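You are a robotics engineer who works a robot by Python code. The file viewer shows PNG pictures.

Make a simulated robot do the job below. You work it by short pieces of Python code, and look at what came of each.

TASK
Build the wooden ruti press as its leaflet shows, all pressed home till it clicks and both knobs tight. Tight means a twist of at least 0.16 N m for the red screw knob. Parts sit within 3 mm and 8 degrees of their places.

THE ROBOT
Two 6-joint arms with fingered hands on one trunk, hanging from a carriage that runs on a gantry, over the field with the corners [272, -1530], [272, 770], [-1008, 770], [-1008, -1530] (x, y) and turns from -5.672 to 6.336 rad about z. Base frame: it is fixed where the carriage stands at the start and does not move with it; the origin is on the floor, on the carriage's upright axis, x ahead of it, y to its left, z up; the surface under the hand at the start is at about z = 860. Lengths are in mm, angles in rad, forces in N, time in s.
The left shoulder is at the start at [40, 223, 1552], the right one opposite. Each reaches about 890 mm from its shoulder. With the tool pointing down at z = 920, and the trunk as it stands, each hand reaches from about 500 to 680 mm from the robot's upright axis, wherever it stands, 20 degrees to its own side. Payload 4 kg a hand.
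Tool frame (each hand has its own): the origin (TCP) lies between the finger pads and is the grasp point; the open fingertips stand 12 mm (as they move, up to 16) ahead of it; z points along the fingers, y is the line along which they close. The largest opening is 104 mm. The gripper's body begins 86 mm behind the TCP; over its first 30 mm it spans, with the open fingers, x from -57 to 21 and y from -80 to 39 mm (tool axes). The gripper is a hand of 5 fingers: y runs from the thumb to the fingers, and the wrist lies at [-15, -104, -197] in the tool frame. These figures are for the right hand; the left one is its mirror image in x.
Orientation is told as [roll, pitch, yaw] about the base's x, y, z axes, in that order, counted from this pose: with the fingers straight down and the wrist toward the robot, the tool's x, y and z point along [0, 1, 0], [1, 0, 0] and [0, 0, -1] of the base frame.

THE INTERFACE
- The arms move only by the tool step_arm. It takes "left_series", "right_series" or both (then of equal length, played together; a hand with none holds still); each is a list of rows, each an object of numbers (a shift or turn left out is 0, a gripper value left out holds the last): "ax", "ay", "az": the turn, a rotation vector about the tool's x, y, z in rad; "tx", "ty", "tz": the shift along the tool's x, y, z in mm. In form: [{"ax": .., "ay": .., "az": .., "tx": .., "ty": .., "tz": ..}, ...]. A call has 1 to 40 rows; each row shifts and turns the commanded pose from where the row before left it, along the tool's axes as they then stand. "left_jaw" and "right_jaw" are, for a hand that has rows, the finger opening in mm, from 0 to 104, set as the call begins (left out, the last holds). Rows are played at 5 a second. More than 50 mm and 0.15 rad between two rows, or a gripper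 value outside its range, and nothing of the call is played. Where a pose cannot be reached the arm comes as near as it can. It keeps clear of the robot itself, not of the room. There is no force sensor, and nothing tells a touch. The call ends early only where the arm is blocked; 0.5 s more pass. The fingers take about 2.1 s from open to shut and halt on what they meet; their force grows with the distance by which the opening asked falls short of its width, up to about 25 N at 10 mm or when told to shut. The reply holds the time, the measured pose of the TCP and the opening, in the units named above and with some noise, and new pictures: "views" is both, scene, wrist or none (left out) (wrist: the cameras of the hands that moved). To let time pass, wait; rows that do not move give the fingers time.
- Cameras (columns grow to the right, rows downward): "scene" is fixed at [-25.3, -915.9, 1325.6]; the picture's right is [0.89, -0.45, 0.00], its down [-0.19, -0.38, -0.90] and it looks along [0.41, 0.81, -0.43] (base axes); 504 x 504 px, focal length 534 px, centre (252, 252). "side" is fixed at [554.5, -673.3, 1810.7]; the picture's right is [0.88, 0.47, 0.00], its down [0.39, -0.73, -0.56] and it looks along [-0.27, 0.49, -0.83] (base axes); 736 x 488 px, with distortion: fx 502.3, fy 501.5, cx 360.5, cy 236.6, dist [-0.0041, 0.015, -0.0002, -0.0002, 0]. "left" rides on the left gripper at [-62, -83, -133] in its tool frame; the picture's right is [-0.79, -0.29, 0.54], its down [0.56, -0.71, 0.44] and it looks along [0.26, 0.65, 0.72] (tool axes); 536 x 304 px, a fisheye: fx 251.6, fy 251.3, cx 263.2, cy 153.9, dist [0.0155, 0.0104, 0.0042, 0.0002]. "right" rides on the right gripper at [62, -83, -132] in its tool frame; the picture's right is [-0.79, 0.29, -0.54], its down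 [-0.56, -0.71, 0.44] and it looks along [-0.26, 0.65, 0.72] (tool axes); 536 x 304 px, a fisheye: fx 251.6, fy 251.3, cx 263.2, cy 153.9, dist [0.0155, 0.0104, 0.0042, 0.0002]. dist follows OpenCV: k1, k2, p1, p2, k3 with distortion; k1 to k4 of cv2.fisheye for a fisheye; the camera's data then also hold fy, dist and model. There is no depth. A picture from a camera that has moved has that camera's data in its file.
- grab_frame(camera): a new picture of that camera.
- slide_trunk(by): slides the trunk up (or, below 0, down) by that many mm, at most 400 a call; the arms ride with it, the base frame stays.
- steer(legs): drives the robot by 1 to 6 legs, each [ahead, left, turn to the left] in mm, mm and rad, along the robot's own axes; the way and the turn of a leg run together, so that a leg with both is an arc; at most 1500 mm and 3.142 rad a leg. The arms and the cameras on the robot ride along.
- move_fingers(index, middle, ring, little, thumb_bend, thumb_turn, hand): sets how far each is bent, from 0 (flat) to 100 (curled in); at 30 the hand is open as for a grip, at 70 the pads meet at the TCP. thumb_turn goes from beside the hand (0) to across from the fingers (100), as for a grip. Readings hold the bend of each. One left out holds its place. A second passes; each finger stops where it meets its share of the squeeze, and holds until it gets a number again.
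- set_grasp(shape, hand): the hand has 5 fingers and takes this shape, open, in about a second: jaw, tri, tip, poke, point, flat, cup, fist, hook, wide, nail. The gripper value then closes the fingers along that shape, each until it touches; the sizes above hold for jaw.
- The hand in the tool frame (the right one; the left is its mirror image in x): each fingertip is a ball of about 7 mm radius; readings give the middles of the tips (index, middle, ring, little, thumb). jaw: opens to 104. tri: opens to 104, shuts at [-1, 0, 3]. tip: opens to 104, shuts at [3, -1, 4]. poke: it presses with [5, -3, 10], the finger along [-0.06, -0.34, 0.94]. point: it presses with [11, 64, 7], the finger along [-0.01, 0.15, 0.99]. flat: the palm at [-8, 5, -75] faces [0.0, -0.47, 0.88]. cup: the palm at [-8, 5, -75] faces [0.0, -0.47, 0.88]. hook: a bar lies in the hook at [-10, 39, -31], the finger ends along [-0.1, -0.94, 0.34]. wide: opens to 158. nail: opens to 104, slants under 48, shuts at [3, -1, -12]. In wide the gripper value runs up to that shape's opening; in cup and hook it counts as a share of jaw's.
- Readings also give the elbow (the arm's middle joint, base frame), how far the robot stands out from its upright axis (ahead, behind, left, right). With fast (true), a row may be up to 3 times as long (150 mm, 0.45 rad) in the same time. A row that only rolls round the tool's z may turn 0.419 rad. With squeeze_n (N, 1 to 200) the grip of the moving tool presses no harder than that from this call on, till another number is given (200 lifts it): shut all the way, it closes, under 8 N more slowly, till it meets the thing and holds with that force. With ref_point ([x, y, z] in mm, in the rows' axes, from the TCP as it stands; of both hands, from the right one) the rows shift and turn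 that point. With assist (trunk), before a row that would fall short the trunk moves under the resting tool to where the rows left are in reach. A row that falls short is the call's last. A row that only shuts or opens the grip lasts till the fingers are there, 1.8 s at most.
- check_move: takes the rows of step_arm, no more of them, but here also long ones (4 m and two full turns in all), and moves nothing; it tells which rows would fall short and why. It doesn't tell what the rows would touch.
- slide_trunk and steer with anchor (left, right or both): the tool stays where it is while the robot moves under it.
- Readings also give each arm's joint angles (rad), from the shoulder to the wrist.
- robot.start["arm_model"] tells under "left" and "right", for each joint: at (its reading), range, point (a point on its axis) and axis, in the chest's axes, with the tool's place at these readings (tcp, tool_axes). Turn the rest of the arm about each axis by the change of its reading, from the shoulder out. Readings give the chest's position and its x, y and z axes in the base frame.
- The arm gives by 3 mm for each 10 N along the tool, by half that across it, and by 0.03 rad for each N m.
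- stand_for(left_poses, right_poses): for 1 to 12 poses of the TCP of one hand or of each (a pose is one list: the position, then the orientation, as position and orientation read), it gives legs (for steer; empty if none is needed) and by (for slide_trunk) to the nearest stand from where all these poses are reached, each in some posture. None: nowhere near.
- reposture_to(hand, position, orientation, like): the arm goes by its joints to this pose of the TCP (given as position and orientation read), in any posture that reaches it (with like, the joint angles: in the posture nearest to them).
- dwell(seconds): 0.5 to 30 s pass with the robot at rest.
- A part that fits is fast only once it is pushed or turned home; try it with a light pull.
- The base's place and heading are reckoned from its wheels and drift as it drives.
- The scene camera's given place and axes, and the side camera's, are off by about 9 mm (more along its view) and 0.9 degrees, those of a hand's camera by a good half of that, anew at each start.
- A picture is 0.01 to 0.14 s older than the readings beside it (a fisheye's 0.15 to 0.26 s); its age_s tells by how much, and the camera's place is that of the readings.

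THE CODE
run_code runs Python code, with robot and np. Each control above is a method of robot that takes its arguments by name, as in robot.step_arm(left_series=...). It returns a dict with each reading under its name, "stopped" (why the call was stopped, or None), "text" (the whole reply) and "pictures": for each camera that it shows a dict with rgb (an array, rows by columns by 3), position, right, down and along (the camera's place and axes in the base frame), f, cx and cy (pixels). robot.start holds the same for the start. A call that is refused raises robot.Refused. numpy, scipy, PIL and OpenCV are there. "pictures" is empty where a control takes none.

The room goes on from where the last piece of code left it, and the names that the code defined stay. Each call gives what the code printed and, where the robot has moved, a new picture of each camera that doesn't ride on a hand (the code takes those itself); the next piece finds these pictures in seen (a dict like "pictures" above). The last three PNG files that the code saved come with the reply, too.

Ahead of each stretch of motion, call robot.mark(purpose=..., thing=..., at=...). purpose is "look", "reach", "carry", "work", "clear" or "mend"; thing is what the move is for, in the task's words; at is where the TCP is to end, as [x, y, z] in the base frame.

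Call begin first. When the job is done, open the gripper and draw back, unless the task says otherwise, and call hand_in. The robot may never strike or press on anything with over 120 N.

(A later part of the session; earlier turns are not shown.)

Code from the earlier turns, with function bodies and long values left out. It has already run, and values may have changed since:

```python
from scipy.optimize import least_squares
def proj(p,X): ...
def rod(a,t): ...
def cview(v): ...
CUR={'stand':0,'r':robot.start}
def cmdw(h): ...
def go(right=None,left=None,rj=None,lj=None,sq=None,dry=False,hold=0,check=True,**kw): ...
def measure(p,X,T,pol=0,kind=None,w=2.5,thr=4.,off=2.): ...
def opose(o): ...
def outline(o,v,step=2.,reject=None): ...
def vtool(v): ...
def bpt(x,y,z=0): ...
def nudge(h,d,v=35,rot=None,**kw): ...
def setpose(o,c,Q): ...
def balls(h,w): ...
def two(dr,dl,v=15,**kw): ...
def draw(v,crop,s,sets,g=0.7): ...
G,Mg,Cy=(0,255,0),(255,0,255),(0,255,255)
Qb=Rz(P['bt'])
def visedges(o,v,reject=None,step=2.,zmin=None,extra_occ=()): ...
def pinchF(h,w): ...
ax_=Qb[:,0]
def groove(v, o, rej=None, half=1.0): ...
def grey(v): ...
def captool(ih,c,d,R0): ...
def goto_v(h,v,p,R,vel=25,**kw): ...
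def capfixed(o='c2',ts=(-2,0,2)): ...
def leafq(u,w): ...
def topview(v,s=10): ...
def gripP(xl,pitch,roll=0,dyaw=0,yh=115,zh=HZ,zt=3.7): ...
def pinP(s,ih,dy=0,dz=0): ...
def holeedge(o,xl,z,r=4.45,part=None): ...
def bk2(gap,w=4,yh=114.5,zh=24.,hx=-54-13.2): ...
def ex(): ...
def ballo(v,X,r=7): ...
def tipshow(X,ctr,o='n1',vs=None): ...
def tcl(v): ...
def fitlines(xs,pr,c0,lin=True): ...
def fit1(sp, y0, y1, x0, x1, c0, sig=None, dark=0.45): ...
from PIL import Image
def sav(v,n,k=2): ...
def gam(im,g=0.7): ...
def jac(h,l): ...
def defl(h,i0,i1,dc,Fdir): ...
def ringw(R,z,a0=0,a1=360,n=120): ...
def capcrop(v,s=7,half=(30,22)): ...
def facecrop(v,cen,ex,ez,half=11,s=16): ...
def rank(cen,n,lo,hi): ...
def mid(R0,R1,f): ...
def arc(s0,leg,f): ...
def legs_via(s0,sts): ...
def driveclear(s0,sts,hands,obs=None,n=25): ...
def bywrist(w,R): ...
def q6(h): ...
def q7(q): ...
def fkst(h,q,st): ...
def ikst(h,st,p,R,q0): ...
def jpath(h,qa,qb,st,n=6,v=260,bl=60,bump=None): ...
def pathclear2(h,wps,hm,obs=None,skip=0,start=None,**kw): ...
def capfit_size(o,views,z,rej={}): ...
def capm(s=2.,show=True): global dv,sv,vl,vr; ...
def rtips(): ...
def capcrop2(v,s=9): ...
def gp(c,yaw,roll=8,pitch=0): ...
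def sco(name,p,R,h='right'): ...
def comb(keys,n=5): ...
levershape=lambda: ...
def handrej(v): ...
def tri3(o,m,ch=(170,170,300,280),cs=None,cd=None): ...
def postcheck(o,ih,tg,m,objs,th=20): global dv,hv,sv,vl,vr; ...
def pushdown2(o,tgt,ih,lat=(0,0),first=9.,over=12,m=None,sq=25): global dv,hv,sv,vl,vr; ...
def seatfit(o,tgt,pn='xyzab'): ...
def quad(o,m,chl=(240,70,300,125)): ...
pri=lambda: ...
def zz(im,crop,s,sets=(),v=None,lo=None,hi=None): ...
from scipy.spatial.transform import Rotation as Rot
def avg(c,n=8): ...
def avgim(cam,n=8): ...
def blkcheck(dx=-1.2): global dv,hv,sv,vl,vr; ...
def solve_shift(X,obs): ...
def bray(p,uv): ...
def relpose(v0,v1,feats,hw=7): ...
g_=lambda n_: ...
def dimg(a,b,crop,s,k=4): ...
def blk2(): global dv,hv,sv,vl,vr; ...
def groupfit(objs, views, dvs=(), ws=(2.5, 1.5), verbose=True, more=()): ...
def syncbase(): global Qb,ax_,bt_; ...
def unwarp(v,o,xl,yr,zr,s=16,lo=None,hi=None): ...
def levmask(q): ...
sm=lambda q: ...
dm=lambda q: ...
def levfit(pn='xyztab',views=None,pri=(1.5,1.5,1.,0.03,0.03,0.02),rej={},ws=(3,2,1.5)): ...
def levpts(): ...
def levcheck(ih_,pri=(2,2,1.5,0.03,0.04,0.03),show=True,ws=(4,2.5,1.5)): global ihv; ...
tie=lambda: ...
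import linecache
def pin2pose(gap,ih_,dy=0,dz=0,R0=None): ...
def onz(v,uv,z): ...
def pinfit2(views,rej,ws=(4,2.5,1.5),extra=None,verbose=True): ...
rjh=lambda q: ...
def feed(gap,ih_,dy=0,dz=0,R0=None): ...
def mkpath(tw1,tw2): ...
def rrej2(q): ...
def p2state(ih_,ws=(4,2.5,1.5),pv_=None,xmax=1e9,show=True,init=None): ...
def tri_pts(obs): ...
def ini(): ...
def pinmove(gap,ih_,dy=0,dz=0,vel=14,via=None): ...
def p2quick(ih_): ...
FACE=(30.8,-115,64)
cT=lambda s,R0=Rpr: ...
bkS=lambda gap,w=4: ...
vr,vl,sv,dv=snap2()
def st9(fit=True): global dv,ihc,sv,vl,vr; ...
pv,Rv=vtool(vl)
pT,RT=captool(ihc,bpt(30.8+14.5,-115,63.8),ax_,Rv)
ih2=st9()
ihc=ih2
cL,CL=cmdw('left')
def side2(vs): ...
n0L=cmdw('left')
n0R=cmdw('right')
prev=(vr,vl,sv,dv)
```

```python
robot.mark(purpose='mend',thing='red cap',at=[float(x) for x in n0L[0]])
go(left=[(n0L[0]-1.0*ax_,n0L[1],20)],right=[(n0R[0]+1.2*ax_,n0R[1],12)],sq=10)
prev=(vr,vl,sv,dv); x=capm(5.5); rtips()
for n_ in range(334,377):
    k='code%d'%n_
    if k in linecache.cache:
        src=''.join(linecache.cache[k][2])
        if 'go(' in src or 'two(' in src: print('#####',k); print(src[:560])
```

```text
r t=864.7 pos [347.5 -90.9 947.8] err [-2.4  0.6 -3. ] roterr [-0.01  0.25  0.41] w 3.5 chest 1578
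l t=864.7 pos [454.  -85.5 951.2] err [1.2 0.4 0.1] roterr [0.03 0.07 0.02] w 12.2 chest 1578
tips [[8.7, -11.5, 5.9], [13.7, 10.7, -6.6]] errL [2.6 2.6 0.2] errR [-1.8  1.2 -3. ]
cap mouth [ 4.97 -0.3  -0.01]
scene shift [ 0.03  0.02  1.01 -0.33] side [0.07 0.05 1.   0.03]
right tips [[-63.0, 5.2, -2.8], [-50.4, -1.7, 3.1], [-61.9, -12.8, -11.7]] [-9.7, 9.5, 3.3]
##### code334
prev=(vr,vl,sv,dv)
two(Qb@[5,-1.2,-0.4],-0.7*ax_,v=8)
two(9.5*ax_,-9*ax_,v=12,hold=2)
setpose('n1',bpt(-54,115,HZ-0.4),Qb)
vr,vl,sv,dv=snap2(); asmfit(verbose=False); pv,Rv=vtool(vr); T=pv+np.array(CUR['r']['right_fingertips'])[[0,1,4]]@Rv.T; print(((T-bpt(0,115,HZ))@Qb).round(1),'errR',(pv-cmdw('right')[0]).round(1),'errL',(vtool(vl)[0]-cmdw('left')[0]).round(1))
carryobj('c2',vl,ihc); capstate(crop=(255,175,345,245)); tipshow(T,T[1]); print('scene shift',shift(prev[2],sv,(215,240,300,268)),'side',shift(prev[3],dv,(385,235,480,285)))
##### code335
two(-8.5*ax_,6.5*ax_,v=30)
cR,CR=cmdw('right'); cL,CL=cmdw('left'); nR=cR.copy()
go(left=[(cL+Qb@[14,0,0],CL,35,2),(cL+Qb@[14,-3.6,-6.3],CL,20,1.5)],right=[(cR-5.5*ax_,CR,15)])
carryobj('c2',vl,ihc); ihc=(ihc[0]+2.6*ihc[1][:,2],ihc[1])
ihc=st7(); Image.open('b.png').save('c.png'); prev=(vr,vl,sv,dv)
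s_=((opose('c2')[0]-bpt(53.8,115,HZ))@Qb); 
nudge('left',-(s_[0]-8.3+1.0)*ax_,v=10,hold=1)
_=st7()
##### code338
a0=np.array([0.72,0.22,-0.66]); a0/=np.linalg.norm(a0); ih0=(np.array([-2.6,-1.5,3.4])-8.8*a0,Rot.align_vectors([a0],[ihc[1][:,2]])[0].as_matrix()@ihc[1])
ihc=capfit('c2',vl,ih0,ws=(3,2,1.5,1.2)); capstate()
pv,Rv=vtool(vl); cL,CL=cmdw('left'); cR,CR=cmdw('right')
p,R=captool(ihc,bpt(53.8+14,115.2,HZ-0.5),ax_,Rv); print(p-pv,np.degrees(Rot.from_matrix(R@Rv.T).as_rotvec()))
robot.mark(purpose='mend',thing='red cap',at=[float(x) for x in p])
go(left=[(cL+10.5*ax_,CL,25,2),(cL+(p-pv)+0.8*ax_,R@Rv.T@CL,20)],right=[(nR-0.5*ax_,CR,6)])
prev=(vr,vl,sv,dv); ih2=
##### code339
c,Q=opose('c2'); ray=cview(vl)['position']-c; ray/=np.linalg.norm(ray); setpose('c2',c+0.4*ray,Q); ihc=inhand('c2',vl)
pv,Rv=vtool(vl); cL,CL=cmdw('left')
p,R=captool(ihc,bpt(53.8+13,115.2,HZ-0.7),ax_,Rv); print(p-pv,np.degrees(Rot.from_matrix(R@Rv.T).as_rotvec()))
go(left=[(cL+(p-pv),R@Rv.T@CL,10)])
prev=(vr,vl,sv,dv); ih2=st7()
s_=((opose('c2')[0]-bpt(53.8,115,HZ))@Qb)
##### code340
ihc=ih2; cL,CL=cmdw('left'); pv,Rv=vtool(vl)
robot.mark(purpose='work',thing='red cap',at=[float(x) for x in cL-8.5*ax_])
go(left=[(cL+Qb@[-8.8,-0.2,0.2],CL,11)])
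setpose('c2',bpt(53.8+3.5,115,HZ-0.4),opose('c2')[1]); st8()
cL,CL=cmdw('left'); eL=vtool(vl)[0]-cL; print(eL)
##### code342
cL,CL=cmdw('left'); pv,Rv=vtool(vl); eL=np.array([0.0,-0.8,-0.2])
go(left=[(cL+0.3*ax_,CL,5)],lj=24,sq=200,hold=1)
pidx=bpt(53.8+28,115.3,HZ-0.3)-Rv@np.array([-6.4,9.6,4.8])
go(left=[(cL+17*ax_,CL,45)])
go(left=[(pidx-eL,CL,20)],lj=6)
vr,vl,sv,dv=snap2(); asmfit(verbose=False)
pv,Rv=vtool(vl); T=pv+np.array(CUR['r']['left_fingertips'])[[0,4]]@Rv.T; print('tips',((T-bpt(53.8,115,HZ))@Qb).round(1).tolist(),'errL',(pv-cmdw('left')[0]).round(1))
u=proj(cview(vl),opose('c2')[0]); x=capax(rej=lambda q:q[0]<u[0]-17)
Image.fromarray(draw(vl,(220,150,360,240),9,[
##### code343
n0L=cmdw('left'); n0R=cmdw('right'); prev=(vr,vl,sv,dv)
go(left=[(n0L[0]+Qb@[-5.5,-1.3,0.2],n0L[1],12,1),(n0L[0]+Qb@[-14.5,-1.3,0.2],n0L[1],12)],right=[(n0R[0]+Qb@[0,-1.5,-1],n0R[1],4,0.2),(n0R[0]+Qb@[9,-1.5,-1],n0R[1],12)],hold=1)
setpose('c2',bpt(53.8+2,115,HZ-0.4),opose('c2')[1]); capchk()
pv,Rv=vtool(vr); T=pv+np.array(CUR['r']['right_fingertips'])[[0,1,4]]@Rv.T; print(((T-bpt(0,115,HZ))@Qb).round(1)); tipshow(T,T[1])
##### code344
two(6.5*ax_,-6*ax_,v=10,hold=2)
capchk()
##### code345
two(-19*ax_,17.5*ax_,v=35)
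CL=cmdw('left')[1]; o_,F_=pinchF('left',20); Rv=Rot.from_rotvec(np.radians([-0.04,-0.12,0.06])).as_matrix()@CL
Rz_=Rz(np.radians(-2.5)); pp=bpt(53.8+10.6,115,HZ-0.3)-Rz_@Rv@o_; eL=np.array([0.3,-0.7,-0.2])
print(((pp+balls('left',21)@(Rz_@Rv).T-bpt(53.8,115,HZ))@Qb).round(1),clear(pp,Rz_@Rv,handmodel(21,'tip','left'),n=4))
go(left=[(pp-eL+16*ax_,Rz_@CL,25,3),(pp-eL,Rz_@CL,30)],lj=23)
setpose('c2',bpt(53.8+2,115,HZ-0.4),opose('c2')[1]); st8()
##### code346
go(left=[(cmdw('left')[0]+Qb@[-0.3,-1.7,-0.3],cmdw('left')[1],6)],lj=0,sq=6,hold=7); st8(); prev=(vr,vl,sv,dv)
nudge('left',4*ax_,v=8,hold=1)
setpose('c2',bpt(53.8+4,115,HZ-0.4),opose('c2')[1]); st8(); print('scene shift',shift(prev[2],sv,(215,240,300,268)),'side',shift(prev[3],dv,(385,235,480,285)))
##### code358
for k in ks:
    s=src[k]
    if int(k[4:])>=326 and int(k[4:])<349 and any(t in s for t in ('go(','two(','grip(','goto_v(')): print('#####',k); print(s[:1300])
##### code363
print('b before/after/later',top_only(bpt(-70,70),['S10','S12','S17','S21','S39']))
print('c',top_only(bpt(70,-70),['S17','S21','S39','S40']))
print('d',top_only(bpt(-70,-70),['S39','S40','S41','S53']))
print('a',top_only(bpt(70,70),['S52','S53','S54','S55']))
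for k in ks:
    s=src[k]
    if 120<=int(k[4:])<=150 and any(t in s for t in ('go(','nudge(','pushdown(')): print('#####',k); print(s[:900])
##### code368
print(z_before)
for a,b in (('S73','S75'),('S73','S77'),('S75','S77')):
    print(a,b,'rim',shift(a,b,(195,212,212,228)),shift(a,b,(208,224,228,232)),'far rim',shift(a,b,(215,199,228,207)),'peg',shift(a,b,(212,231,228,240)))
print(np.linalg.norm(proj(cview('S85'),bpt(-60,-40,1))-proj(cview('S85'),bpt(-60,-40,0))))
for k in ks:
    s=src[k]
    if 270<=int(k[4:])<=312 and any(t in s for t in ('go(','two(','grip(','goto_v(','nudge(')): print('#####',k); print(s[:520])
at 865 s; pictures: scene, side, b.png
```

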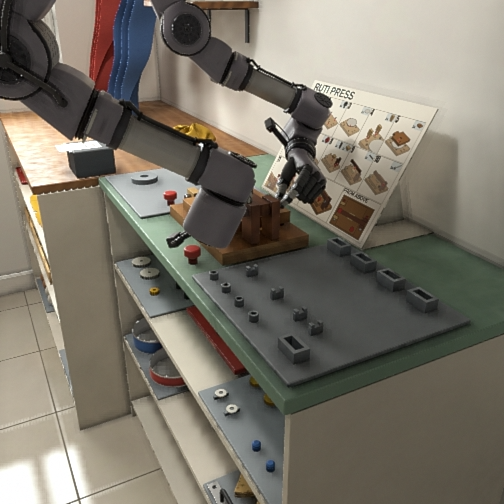

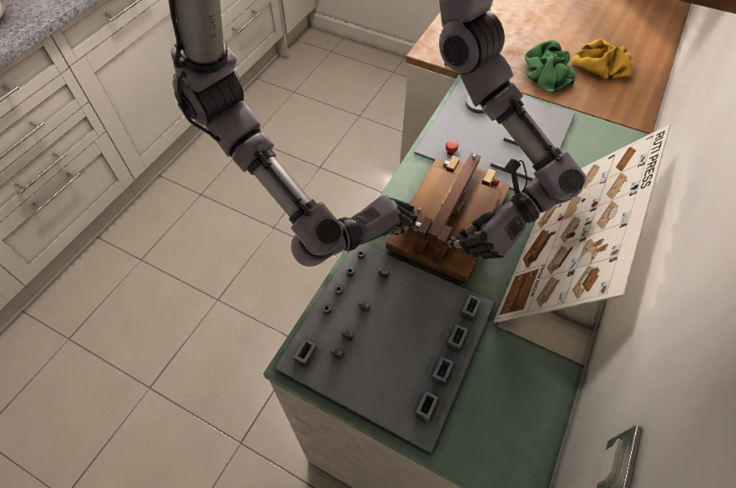

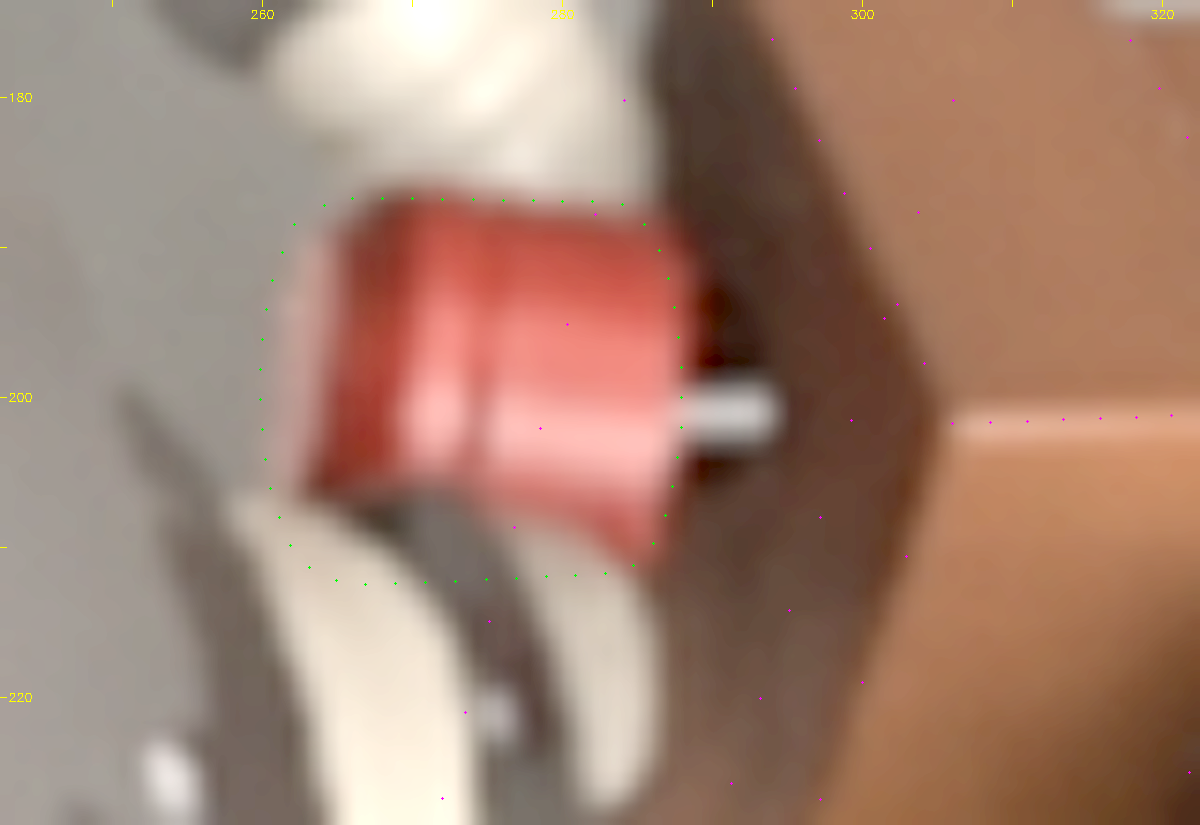

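```python
pv,Rv=vtool(vl); cL,CL=cmdw('left'); eL=pv-cL; o_,F_=pinchF('left',17)
print('now: pinch centre',((pv+Rv@o_-bpt(*FACE))@Qb).round(1),'pinch line',(Qb.T@Rv@F_[:,1]).round(2))
ey=Rv@F_[:,1]; k_=np.cross(ax_,ey); k_/=np.linalg.norm(k_); ang=np.arcsin(ey@ax_)-np.radians(2.0); Rr=rod(k_,ang); Rn=Rr@Rv; print(np.degrees(ang),(Qb.T@Rn@F_[:,1]).round(2))
pp=bpt(30.8+5+9.8,-115,63.7)-Rn@o_; print((pp-pv).round(1),((pp+balls('left',17)@Rn.T-bpt(*FACE))@Qb).round(1))
go(left=[(cL+0.5*ax_,CL,5)],lj=23,sq=200,hold=1)
go(left=[(pp-eL,Rr@CL,14)])
prev=(vr,vl,sv,dv); x=capm(5.0); pv,Rv=vtool(vl); print('pinch centre',((pv+Rv@o_-bpt(*FACE))@Qb).round(1))
```

```text
now: pinch centre [ 8.9 -0.7 -0.4] pinch line [-0.   -0.94  0.35]
-2.1962335836032687 [ 0.03 -0.94  0.35]
[5.9 0.9 0.1] [[ 15.4 -14.9   5.3]
 [ 14.2  15.6  -6.2]]
l t=866.8 pos [454.8 -83.9 950.9] err [ 1.5  2.  -0.2] roterr [-0.07 -0.01 -0.08] w 25.3 chest 1578
l t=867.9 pos [461.6 -82.4 951.4] err [2.9 2.6 0.2] roterr [ 0.19 -0.22 -0.13] w 25.3 chest 1578
tips [[15.8, -14.8, 6.9], [15.6, 19.8, -5.4]] errL [2.9 3.4 0.2] errR [-1.6  2.  -2.4]
cap mouth [ 4.91  0.18 -0.62]
scene shift [0.04 0.   0.99 0.51] side [0.07 0.05 0.98 1.18]
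pinch centre [15.1  0.8 -0.4]
at 868 s; pictures: scene, side, b.png
```

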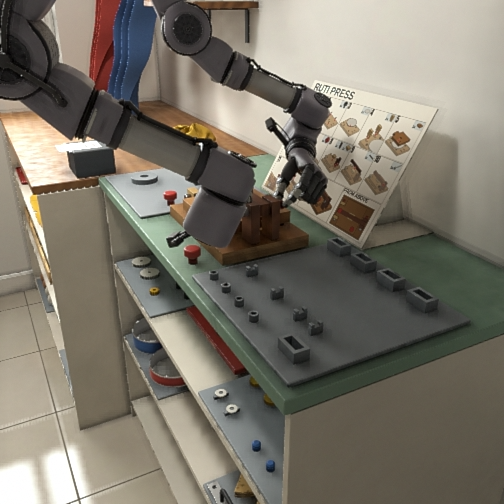

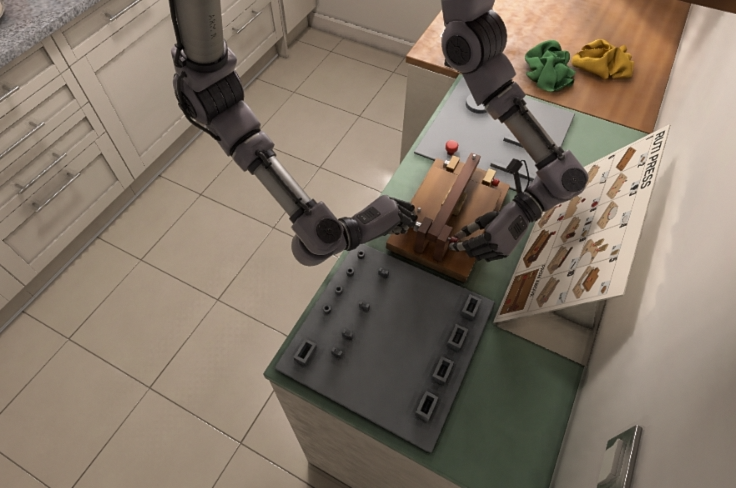

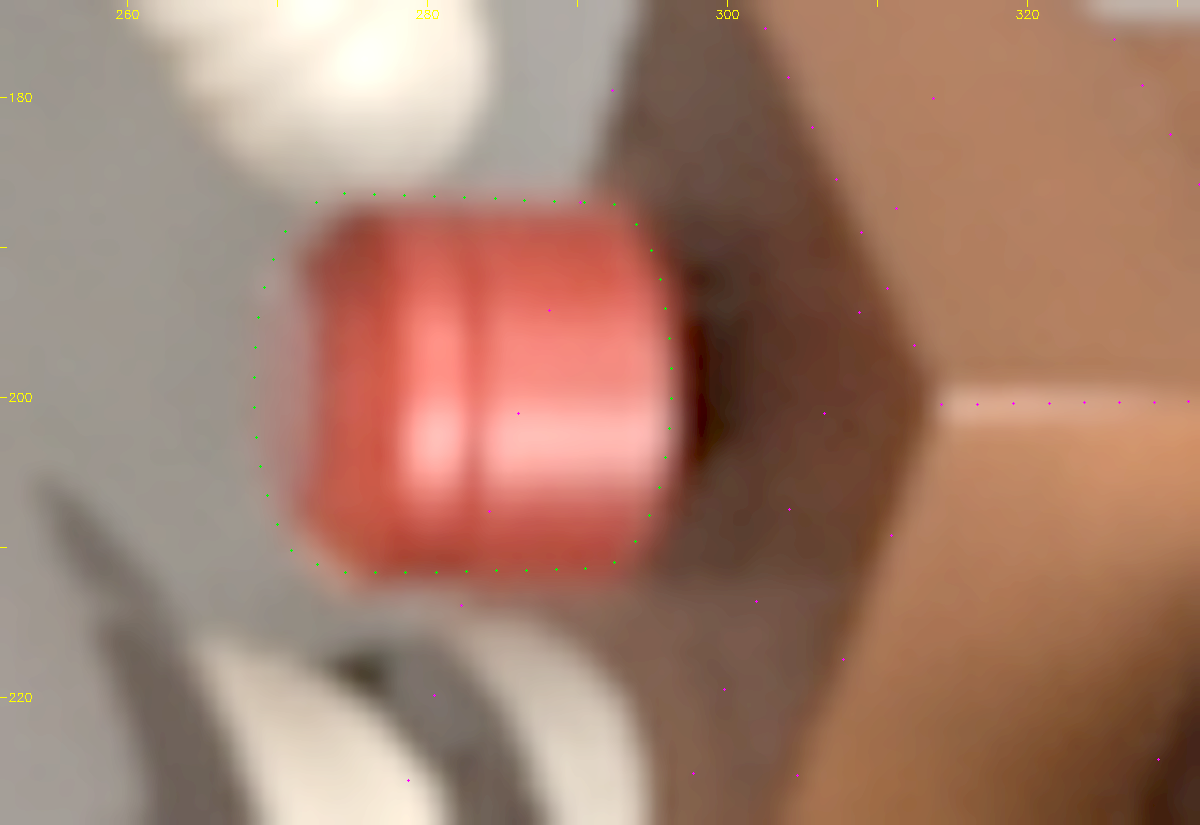

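```python
cL,CL=cmdw('left')
go(left=[(cL+Qb@[-0.3,-1.6,0],CL,6)],lj=0,sq=15,hold=3)
prev=(vr,vl,sv,dv); x=capm(4.5); pv,Rv=vtool(vl); print('pinch centre',((pv+Rv@o_-bpt(*FACE))@Qb).round(1),CUR['r']['left_fingertips']); rtips()
```

```text
l t=869.9 pos [460.  -82.8 951.5] err [1.6 3.8 0.3] roterr [ 0.19 -0.22 -0.13] w 14.3 chest 1578
tips [[15.9, -12.3, 4.5], [19.1, 12.8, -6.4]] errL [ 3.5  3.4 -0.2] errR [-1.6  2.  -2.3]
cap mouth [ 5.91  0.24 -0.7 ]
scene shift [ 0.03 -0.01  0.99  0.86] side [ 0.07 -0.03  0.99  0.34]
pinch centre [15.4 -0.8 -0.8] [[-6.4, 12.1, 4.2], [10.2, -3.2, -57.6], [27.4, -6.2, -64.9], [41.5, -8.7, -69.1], [2.7, -13.7, 1.8]]
right tips [[-62.9, 6.0, -2.1], [-50.4, -1.3, 4.2], [-61.8, -11.9, -11.0]] [-9.9, 9.4, 2.8]
at 870 s; pictures: scene, side, b.png
```

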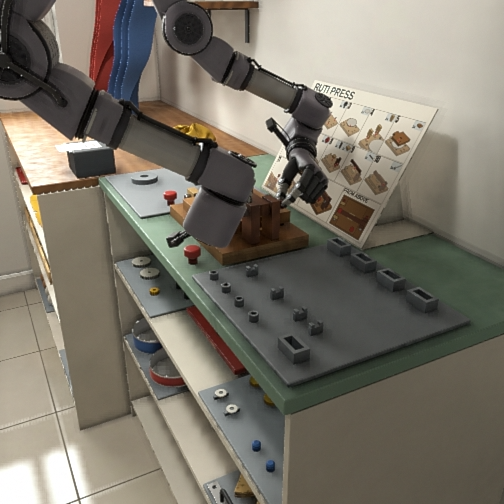

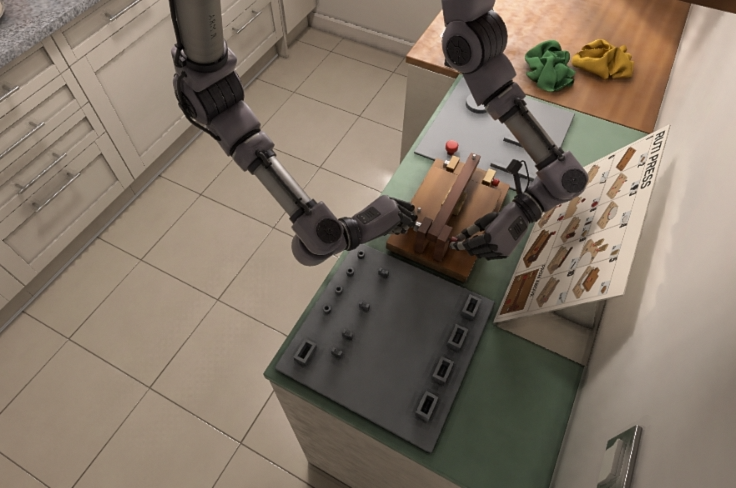

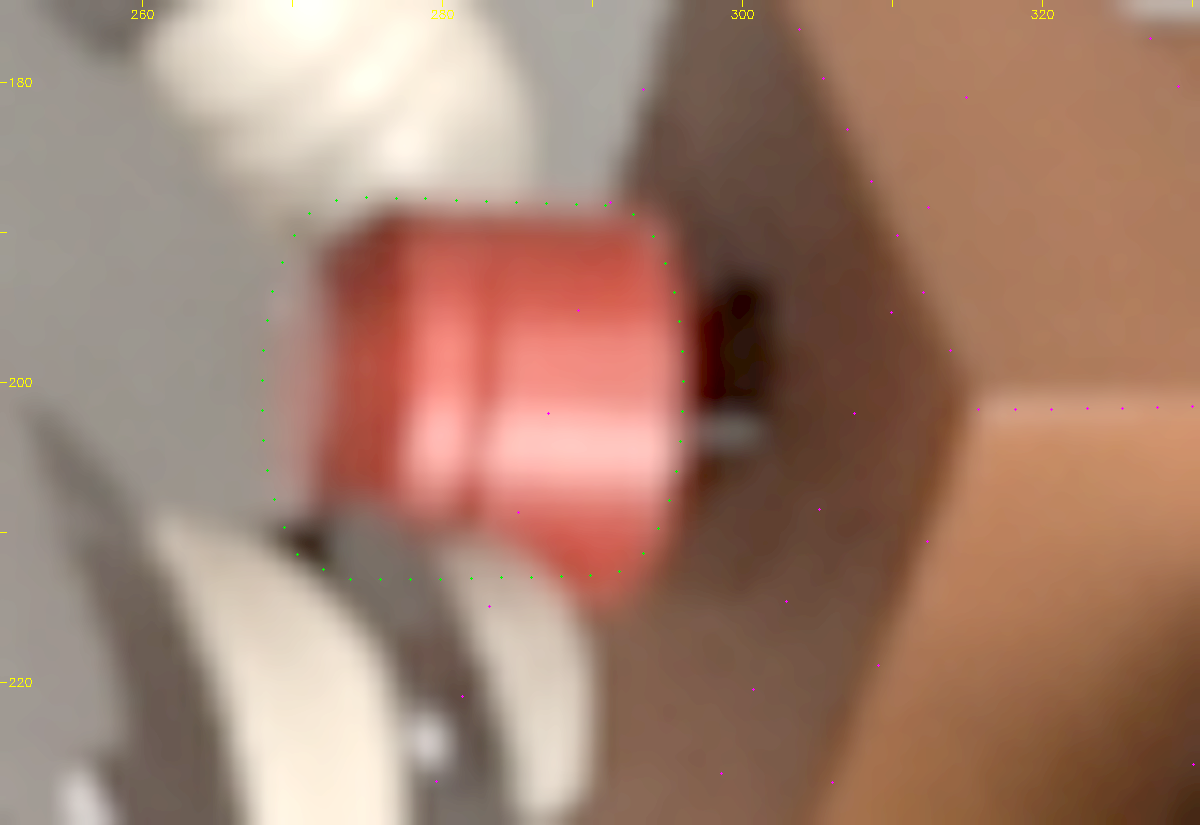

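```python
n0L=cmdw('left'); n0R=cmdw('right'); prev=(vr,vl,sv,dv)
robot.mark(purpose='work',thing='red cap',at=[float(x) for x in n0L[0]-4.6*ax_])
go(left=[(n0L[0]+Qb@[-4.6,0,0.3],n0L[1],9,1),(n0L[0]+Qb@[-12.5,0,0.3],n0L[1],9)],right=[(n0R[0]+Qb@[0.3,0,-1.2],n0R[1],2.5,0.3),(n0R[0]+Qb@[5.8,0,-1.2],n0R[1],6.3)],hold=2,sq=18)
x=capm(1.8); rtips(); side2([prev[3],dv]); print(CUR['r']['left_fingertips'])
```

```text
r t=872.2 pos [346.9 -89.2 946.3] err [-8.8  2.2 -3.3] roterr [0.3  0.32 0.75] w 3.8 chest 1578
l t=872.2 pos [453.9 -84.5 953.1] err [8.  2.2 1.6] roterr [ 0.01 -0.2   0.2 ] w 13.5 chest 1578
tips [[9.3, -11.3, 6.7], [11.5, 12.6, -3.2]] errL [9.3 3.5 2.1] errR [-6.9  2.6 -3.2]
cap mouth [ 1.46  0.19 -0.64]
scene shift [0.05 0.03 0.99 0.27] side [0.04 0.05 0.98 0.91]
right tips [[-62.4, 6.6, -4.2], [-49.8, -1.5, 0.5], [-61.2, -11.3, -13.1]] [-9.9, 7.7, 3.6]
[[-6.1, 11.2, 4.2], [9.8, -2.5, -57.7], [27.1, -3.6, -65.8], [43.6, -7.8, -71.0], [1.8, -13.5, 2.0]]
at 872 s; pictures: scene, side, b.png, a.png
```

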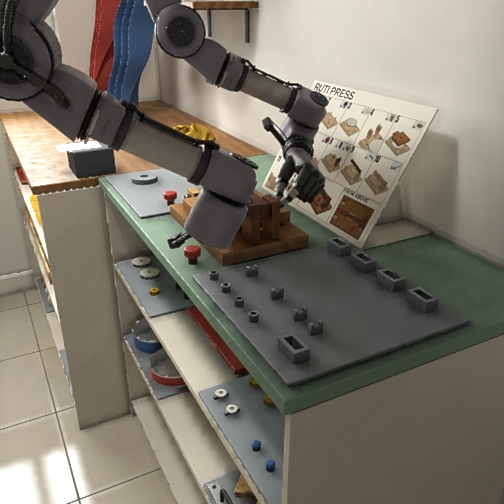

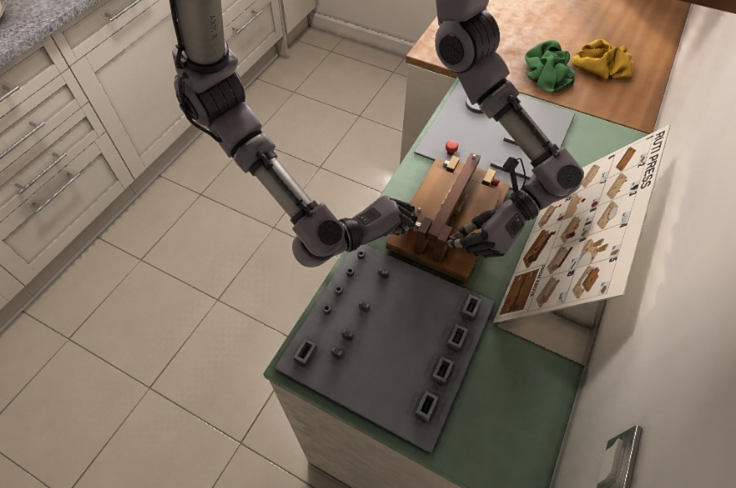

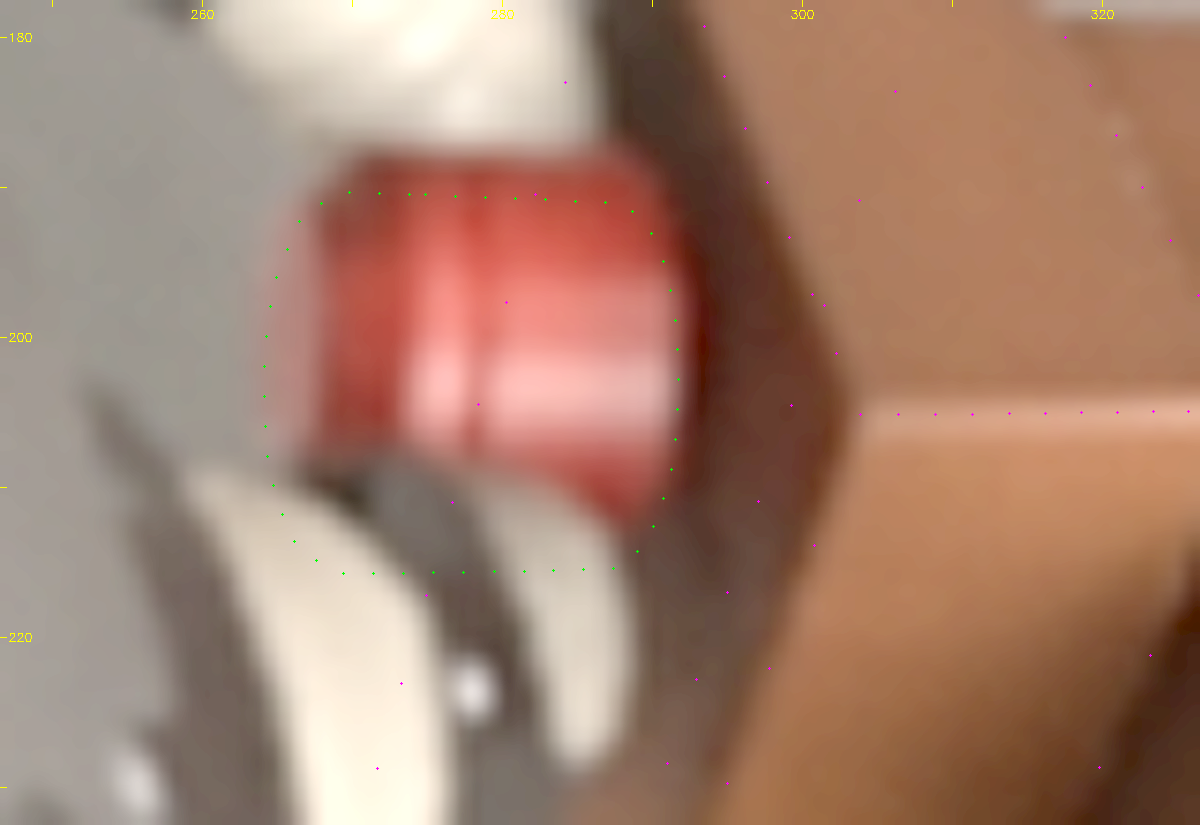

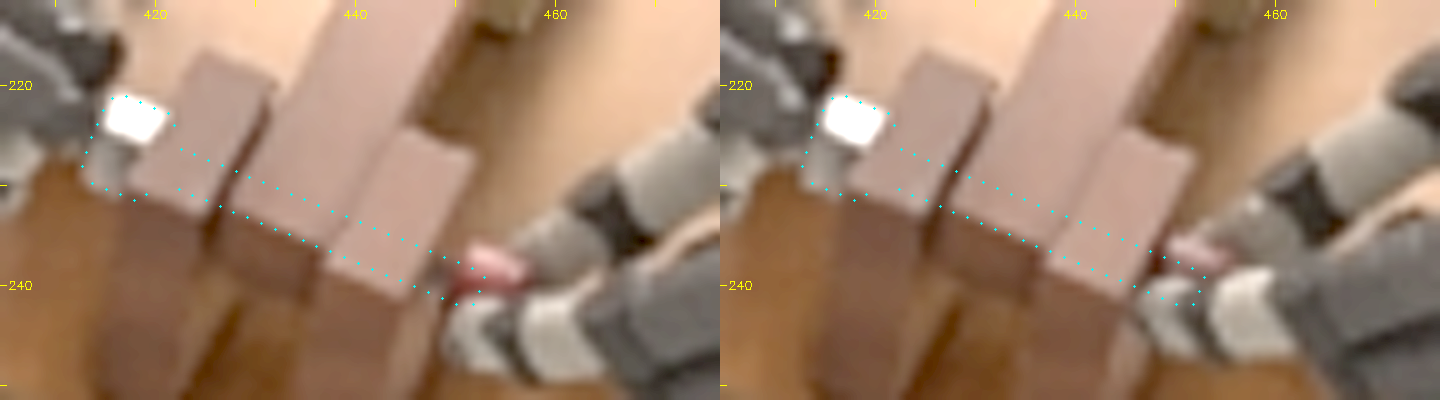

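```python
def capax2(v,f,s0=1.5,lat=(0,0),ws=(3,2,1.5),o='c2'):
    x=np.array([s0,lat[0],lat[1]],float); Q=Qb@rod([0,1,0],np.pi/2-1e-3); put=lambda x:setpose(o,bpt(*f)+Qb@x,Q)
    put(x); u=proj(cview(v),opose(o)[0]); rej=lambda q:q[0]<u[0]-17 or q[1]>u[1]+4
    for w in ws:
        put(x); fn=outline(o,v,step=1.2,reject=rej); ok,e,n=measure(grey(v),*fn(),0,None,w,2.5); gf,GE=groove(v,o,rej)
        def res(x):
            put(x); r=((proj(cview(v),fn()[0])-e)*n).sum(1)[ok]/0.45; return np.r_[np.sign(r)*1.5*np.sqrt(np.log1p((r/1.5)**2)),gf(),x[1]/0.7,x[2]/0.7]
        x=least_squares(res,x).x
    put(x); print('cap mouth',x.round(2))
    u=u.astype(int); Image.fromarray(draw(v,(u[0]-40,u[1]-25,u[0]+40,u[1]+30),15,[(outline(o,v,step=2)()[0],G),(visedges('o2',v)()[0],Mg)],g=0.6)).save('b.png'); return x
x=capax2(vl,FACE,1.5,(-0.7,0.8))
```

```text
cap mouth [ 1.58 -1.21  1.2 ]
at 872 s; pictures: b.png
```

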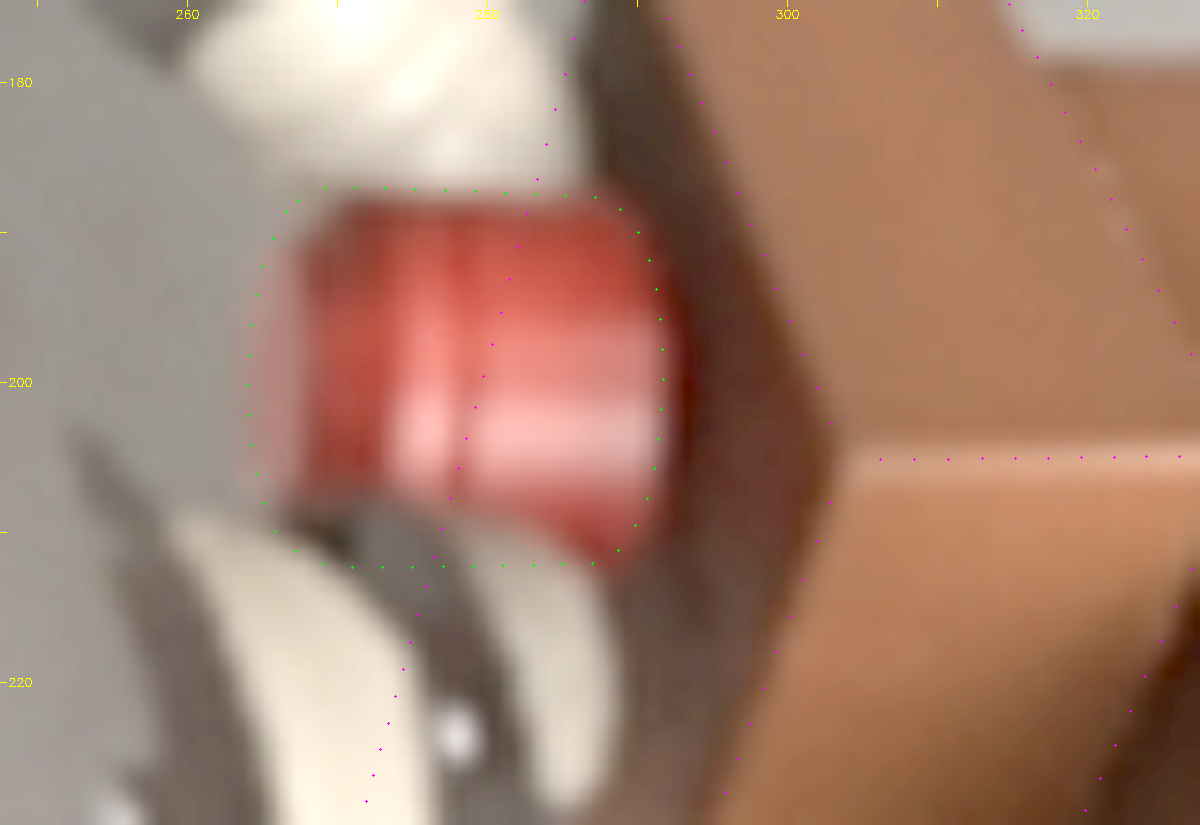

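```python
prev=(vr,vl,sv,dv)
two(Qb@[2.2,0,0],Qb@[-2.5,0.3,-2.6],v=6,hold=2)
x=capm(1.4); x=capax2(vl,FACE,1.4,(-0.3,0.3)); rtips(); print(CUR['r']['left_fingertips'])
```

```text
r t=873.6 pos [347.3 -88.8 946.4] err [-10.6   2.6  -3.2] roterr [0.3  0.32 0.75] w 3.8 chest 1578
l t=873.6 pos [453.4 -84.6 951.9] err [10.   1.8  3. ] roterr [-0.09 -0.28  0.33] w 13.4 chest 1578
tips [[9.7, -11.0, 5.2], [10.9, 12.2, -3.0]] errL [11.5  3.1  3. ] errR [-8.8  3.  -3.1]
cap mouth [ 2.05 -0.4   0.09]
scene shift [0.04 0.01 1.   0.1 ] side [0.02 0.06 0.99 0.22]
cap mouth [ 2.08 -0.51  0.32]
right tips [[-62.1, 7.0, -4.1], [-49.5, -1.1, 0.7], [-60.9, -10.9, -13.0]] [-9.9, 7.7, 3.6]
[[-5.9, 10.9, 3.4], [9.8, -2.5, -57.7], [27.1, -3.6, -65.8], [43.6, -7.8, -71.0], [0.1, -12.9, 1.1]]
at 874 s; pictures: scene, side, b.png
```

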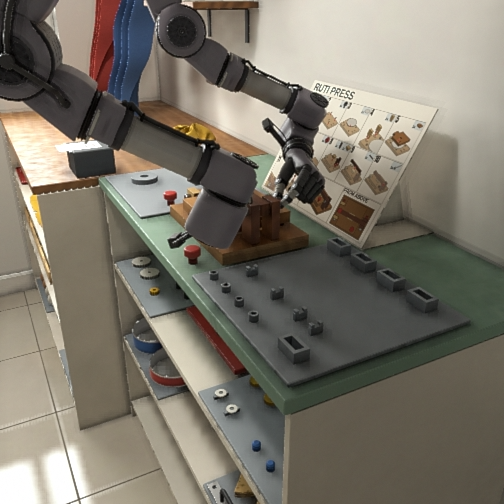

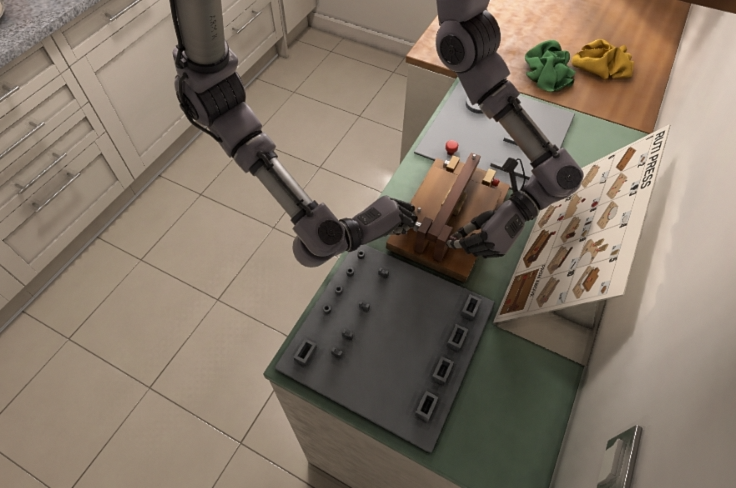

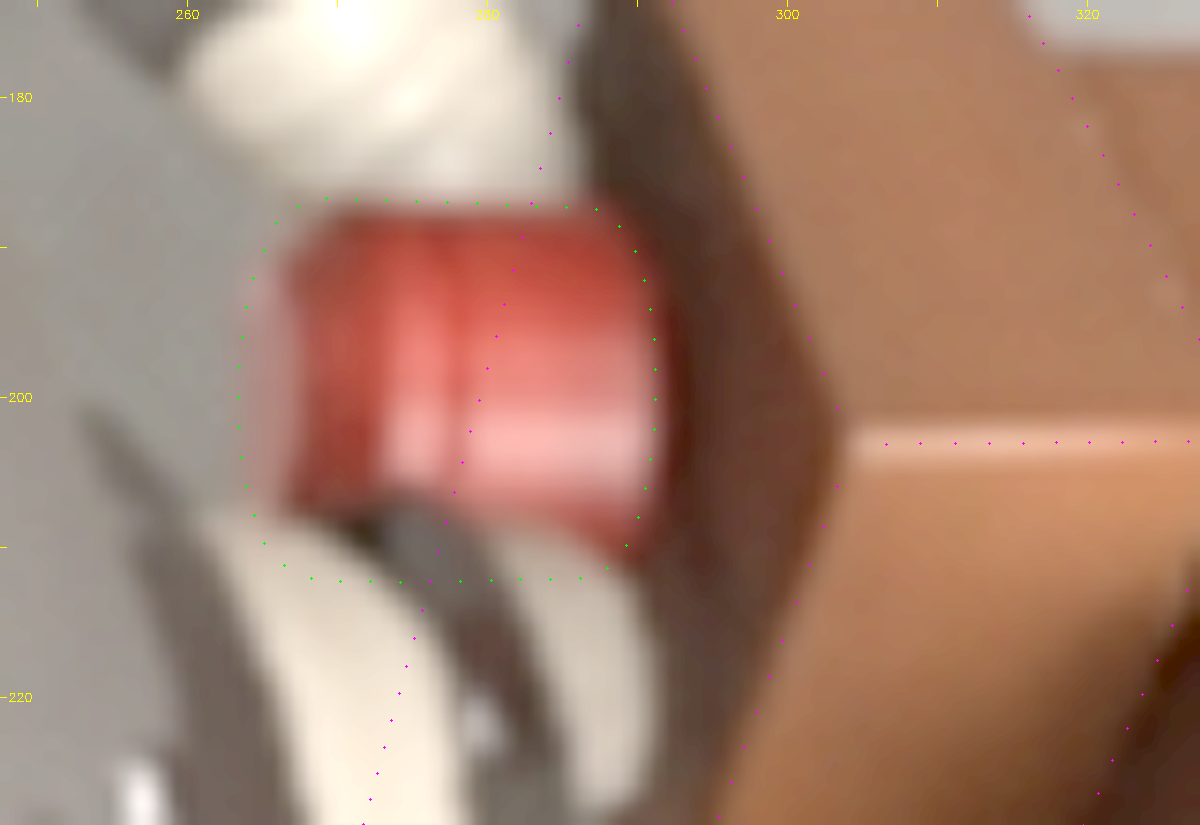

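```python
prev=(vr,vl,sv,dv)
two(Qb@[-10.5,0,0],Qb@[8.3,0,2.0],v=25,sq=9)
x0=capm(2.0); x0=capax2(vl,FACE,2.0); Image.open('b.png').save('c.png'); prev=(vr,vl,sv,dv)
nudge('left',4.5*ax_,v=8,hold=1)
x1=capm(3.0); x1=capax2(vl,FACE,x1[0])
```

```text
r t=874.7 pos [345.8 -89.9 946.5] err [-1.6  1.6 -3.1] roterr [0.04 0.24 0.36] w 3.1 chest 1578
l t=874.7 pos [455.3 -84.4 951.8] err [3.6 2.  0.9] roterr [-0.1  -0.22  0.09] w 15.6 chest 1578
tips [[11.1, -12.0, 6.2], [9.5, 13.5, -2.5]] errL [5.5 2.5 0.9] errR [-0.9  1.6 -3.6]
cap mouth [ 1.63 -0.48  0.19]
scene shift [ 0.04  0.04  1.01 -0.76] side [ 0.06  0.06  1.   -0.35]
cap mouth [ 1.74 -0.91  0.9 ]
l t=876.1 pos [458.5 -84.4 951.1] err [2.3 1.9 0.2] roterr [-0.04  0.07 -0.15] w 14.8 chest 1578
tips [[12.6, -11.4, 5.4], [11.0, 14.0, -3.2]] errL [2.5 3.  0.1] errR [ 0.3  2.2 -3.1]
cap mouth [ 1.66 -0.06 -0.33]
scene shift [ 0.03 -0.01  1.   -0.  ] side [0.1  0.05 0.99 0.28]
cap mouth [ 1.76  0.02 -0.13]
at 876 s; pictures: scene, side, c.png, b.png
```

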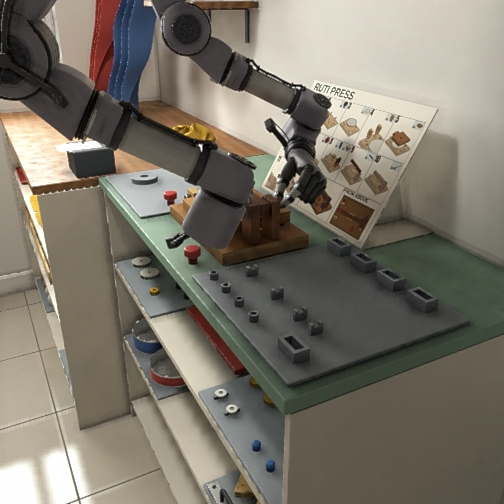

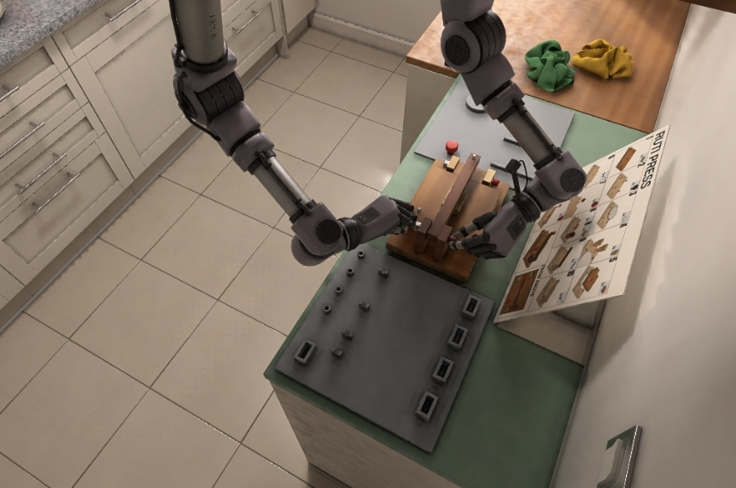

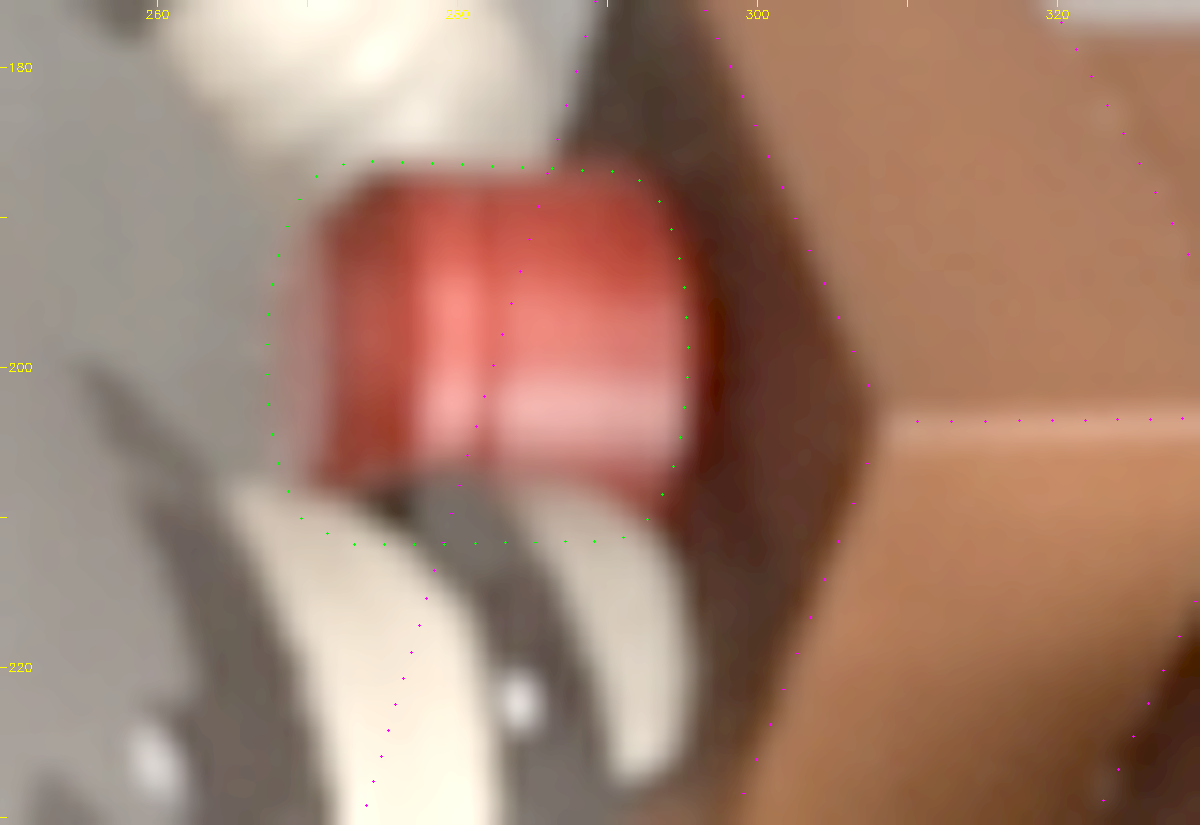

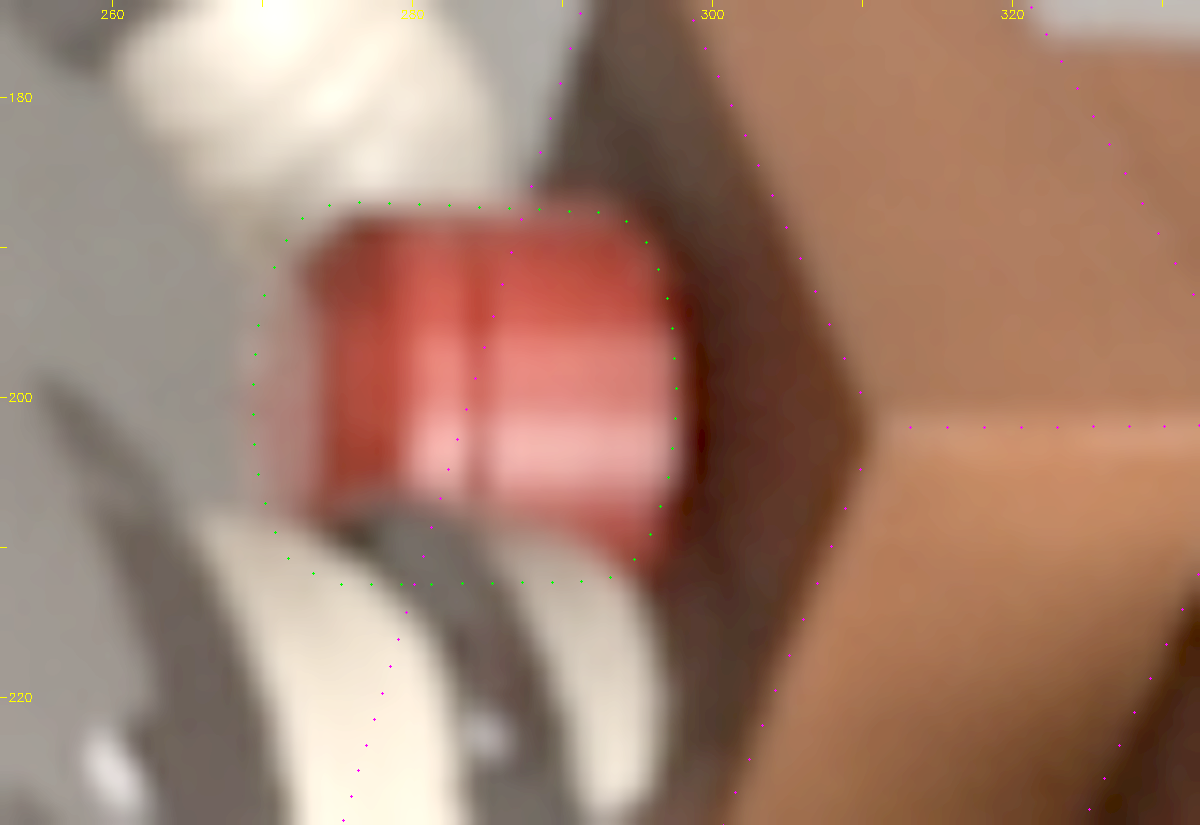

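```python
prev0=prev; prev=(vr,vl,sv,dv)
nudge('left',4.5*ax_,v=7,hold=2)
x1=capm(2.0); x1=capax2(vl,FACE,x1[0]); print(CUR['r']['left_fingertips'])
```

```text
l t=877.5 pos [458.8 -84.5 951.7] err [-1.9  1.8  0.8] roterr [-0.05  0.41 -0.11] w 13.6 chest 1579
tips [[14.9, -11.8, 3.7], [12.7, 14.7, -4.3]] errL [-0.7  2.8 -0.2] errR [-0.3  2.1 -3.6]
cap mouth [ 2.05  0.11 -0.55]
scene shift [ 0.03 -0.    0.99  0.78] side [0.12 0.08 0.99 0.58]
cap mouth [ 2.04  0.16 -0.62]
[[-5.5, 11.5, 3.8], [9.8, -2.5, -57.7], [27.1, -3.6, -65.8], [43.6, -7.8, -71.0], [-2.2, -16.1, 2.8]]
at 878 s; pictures: scene, side, b.png
```

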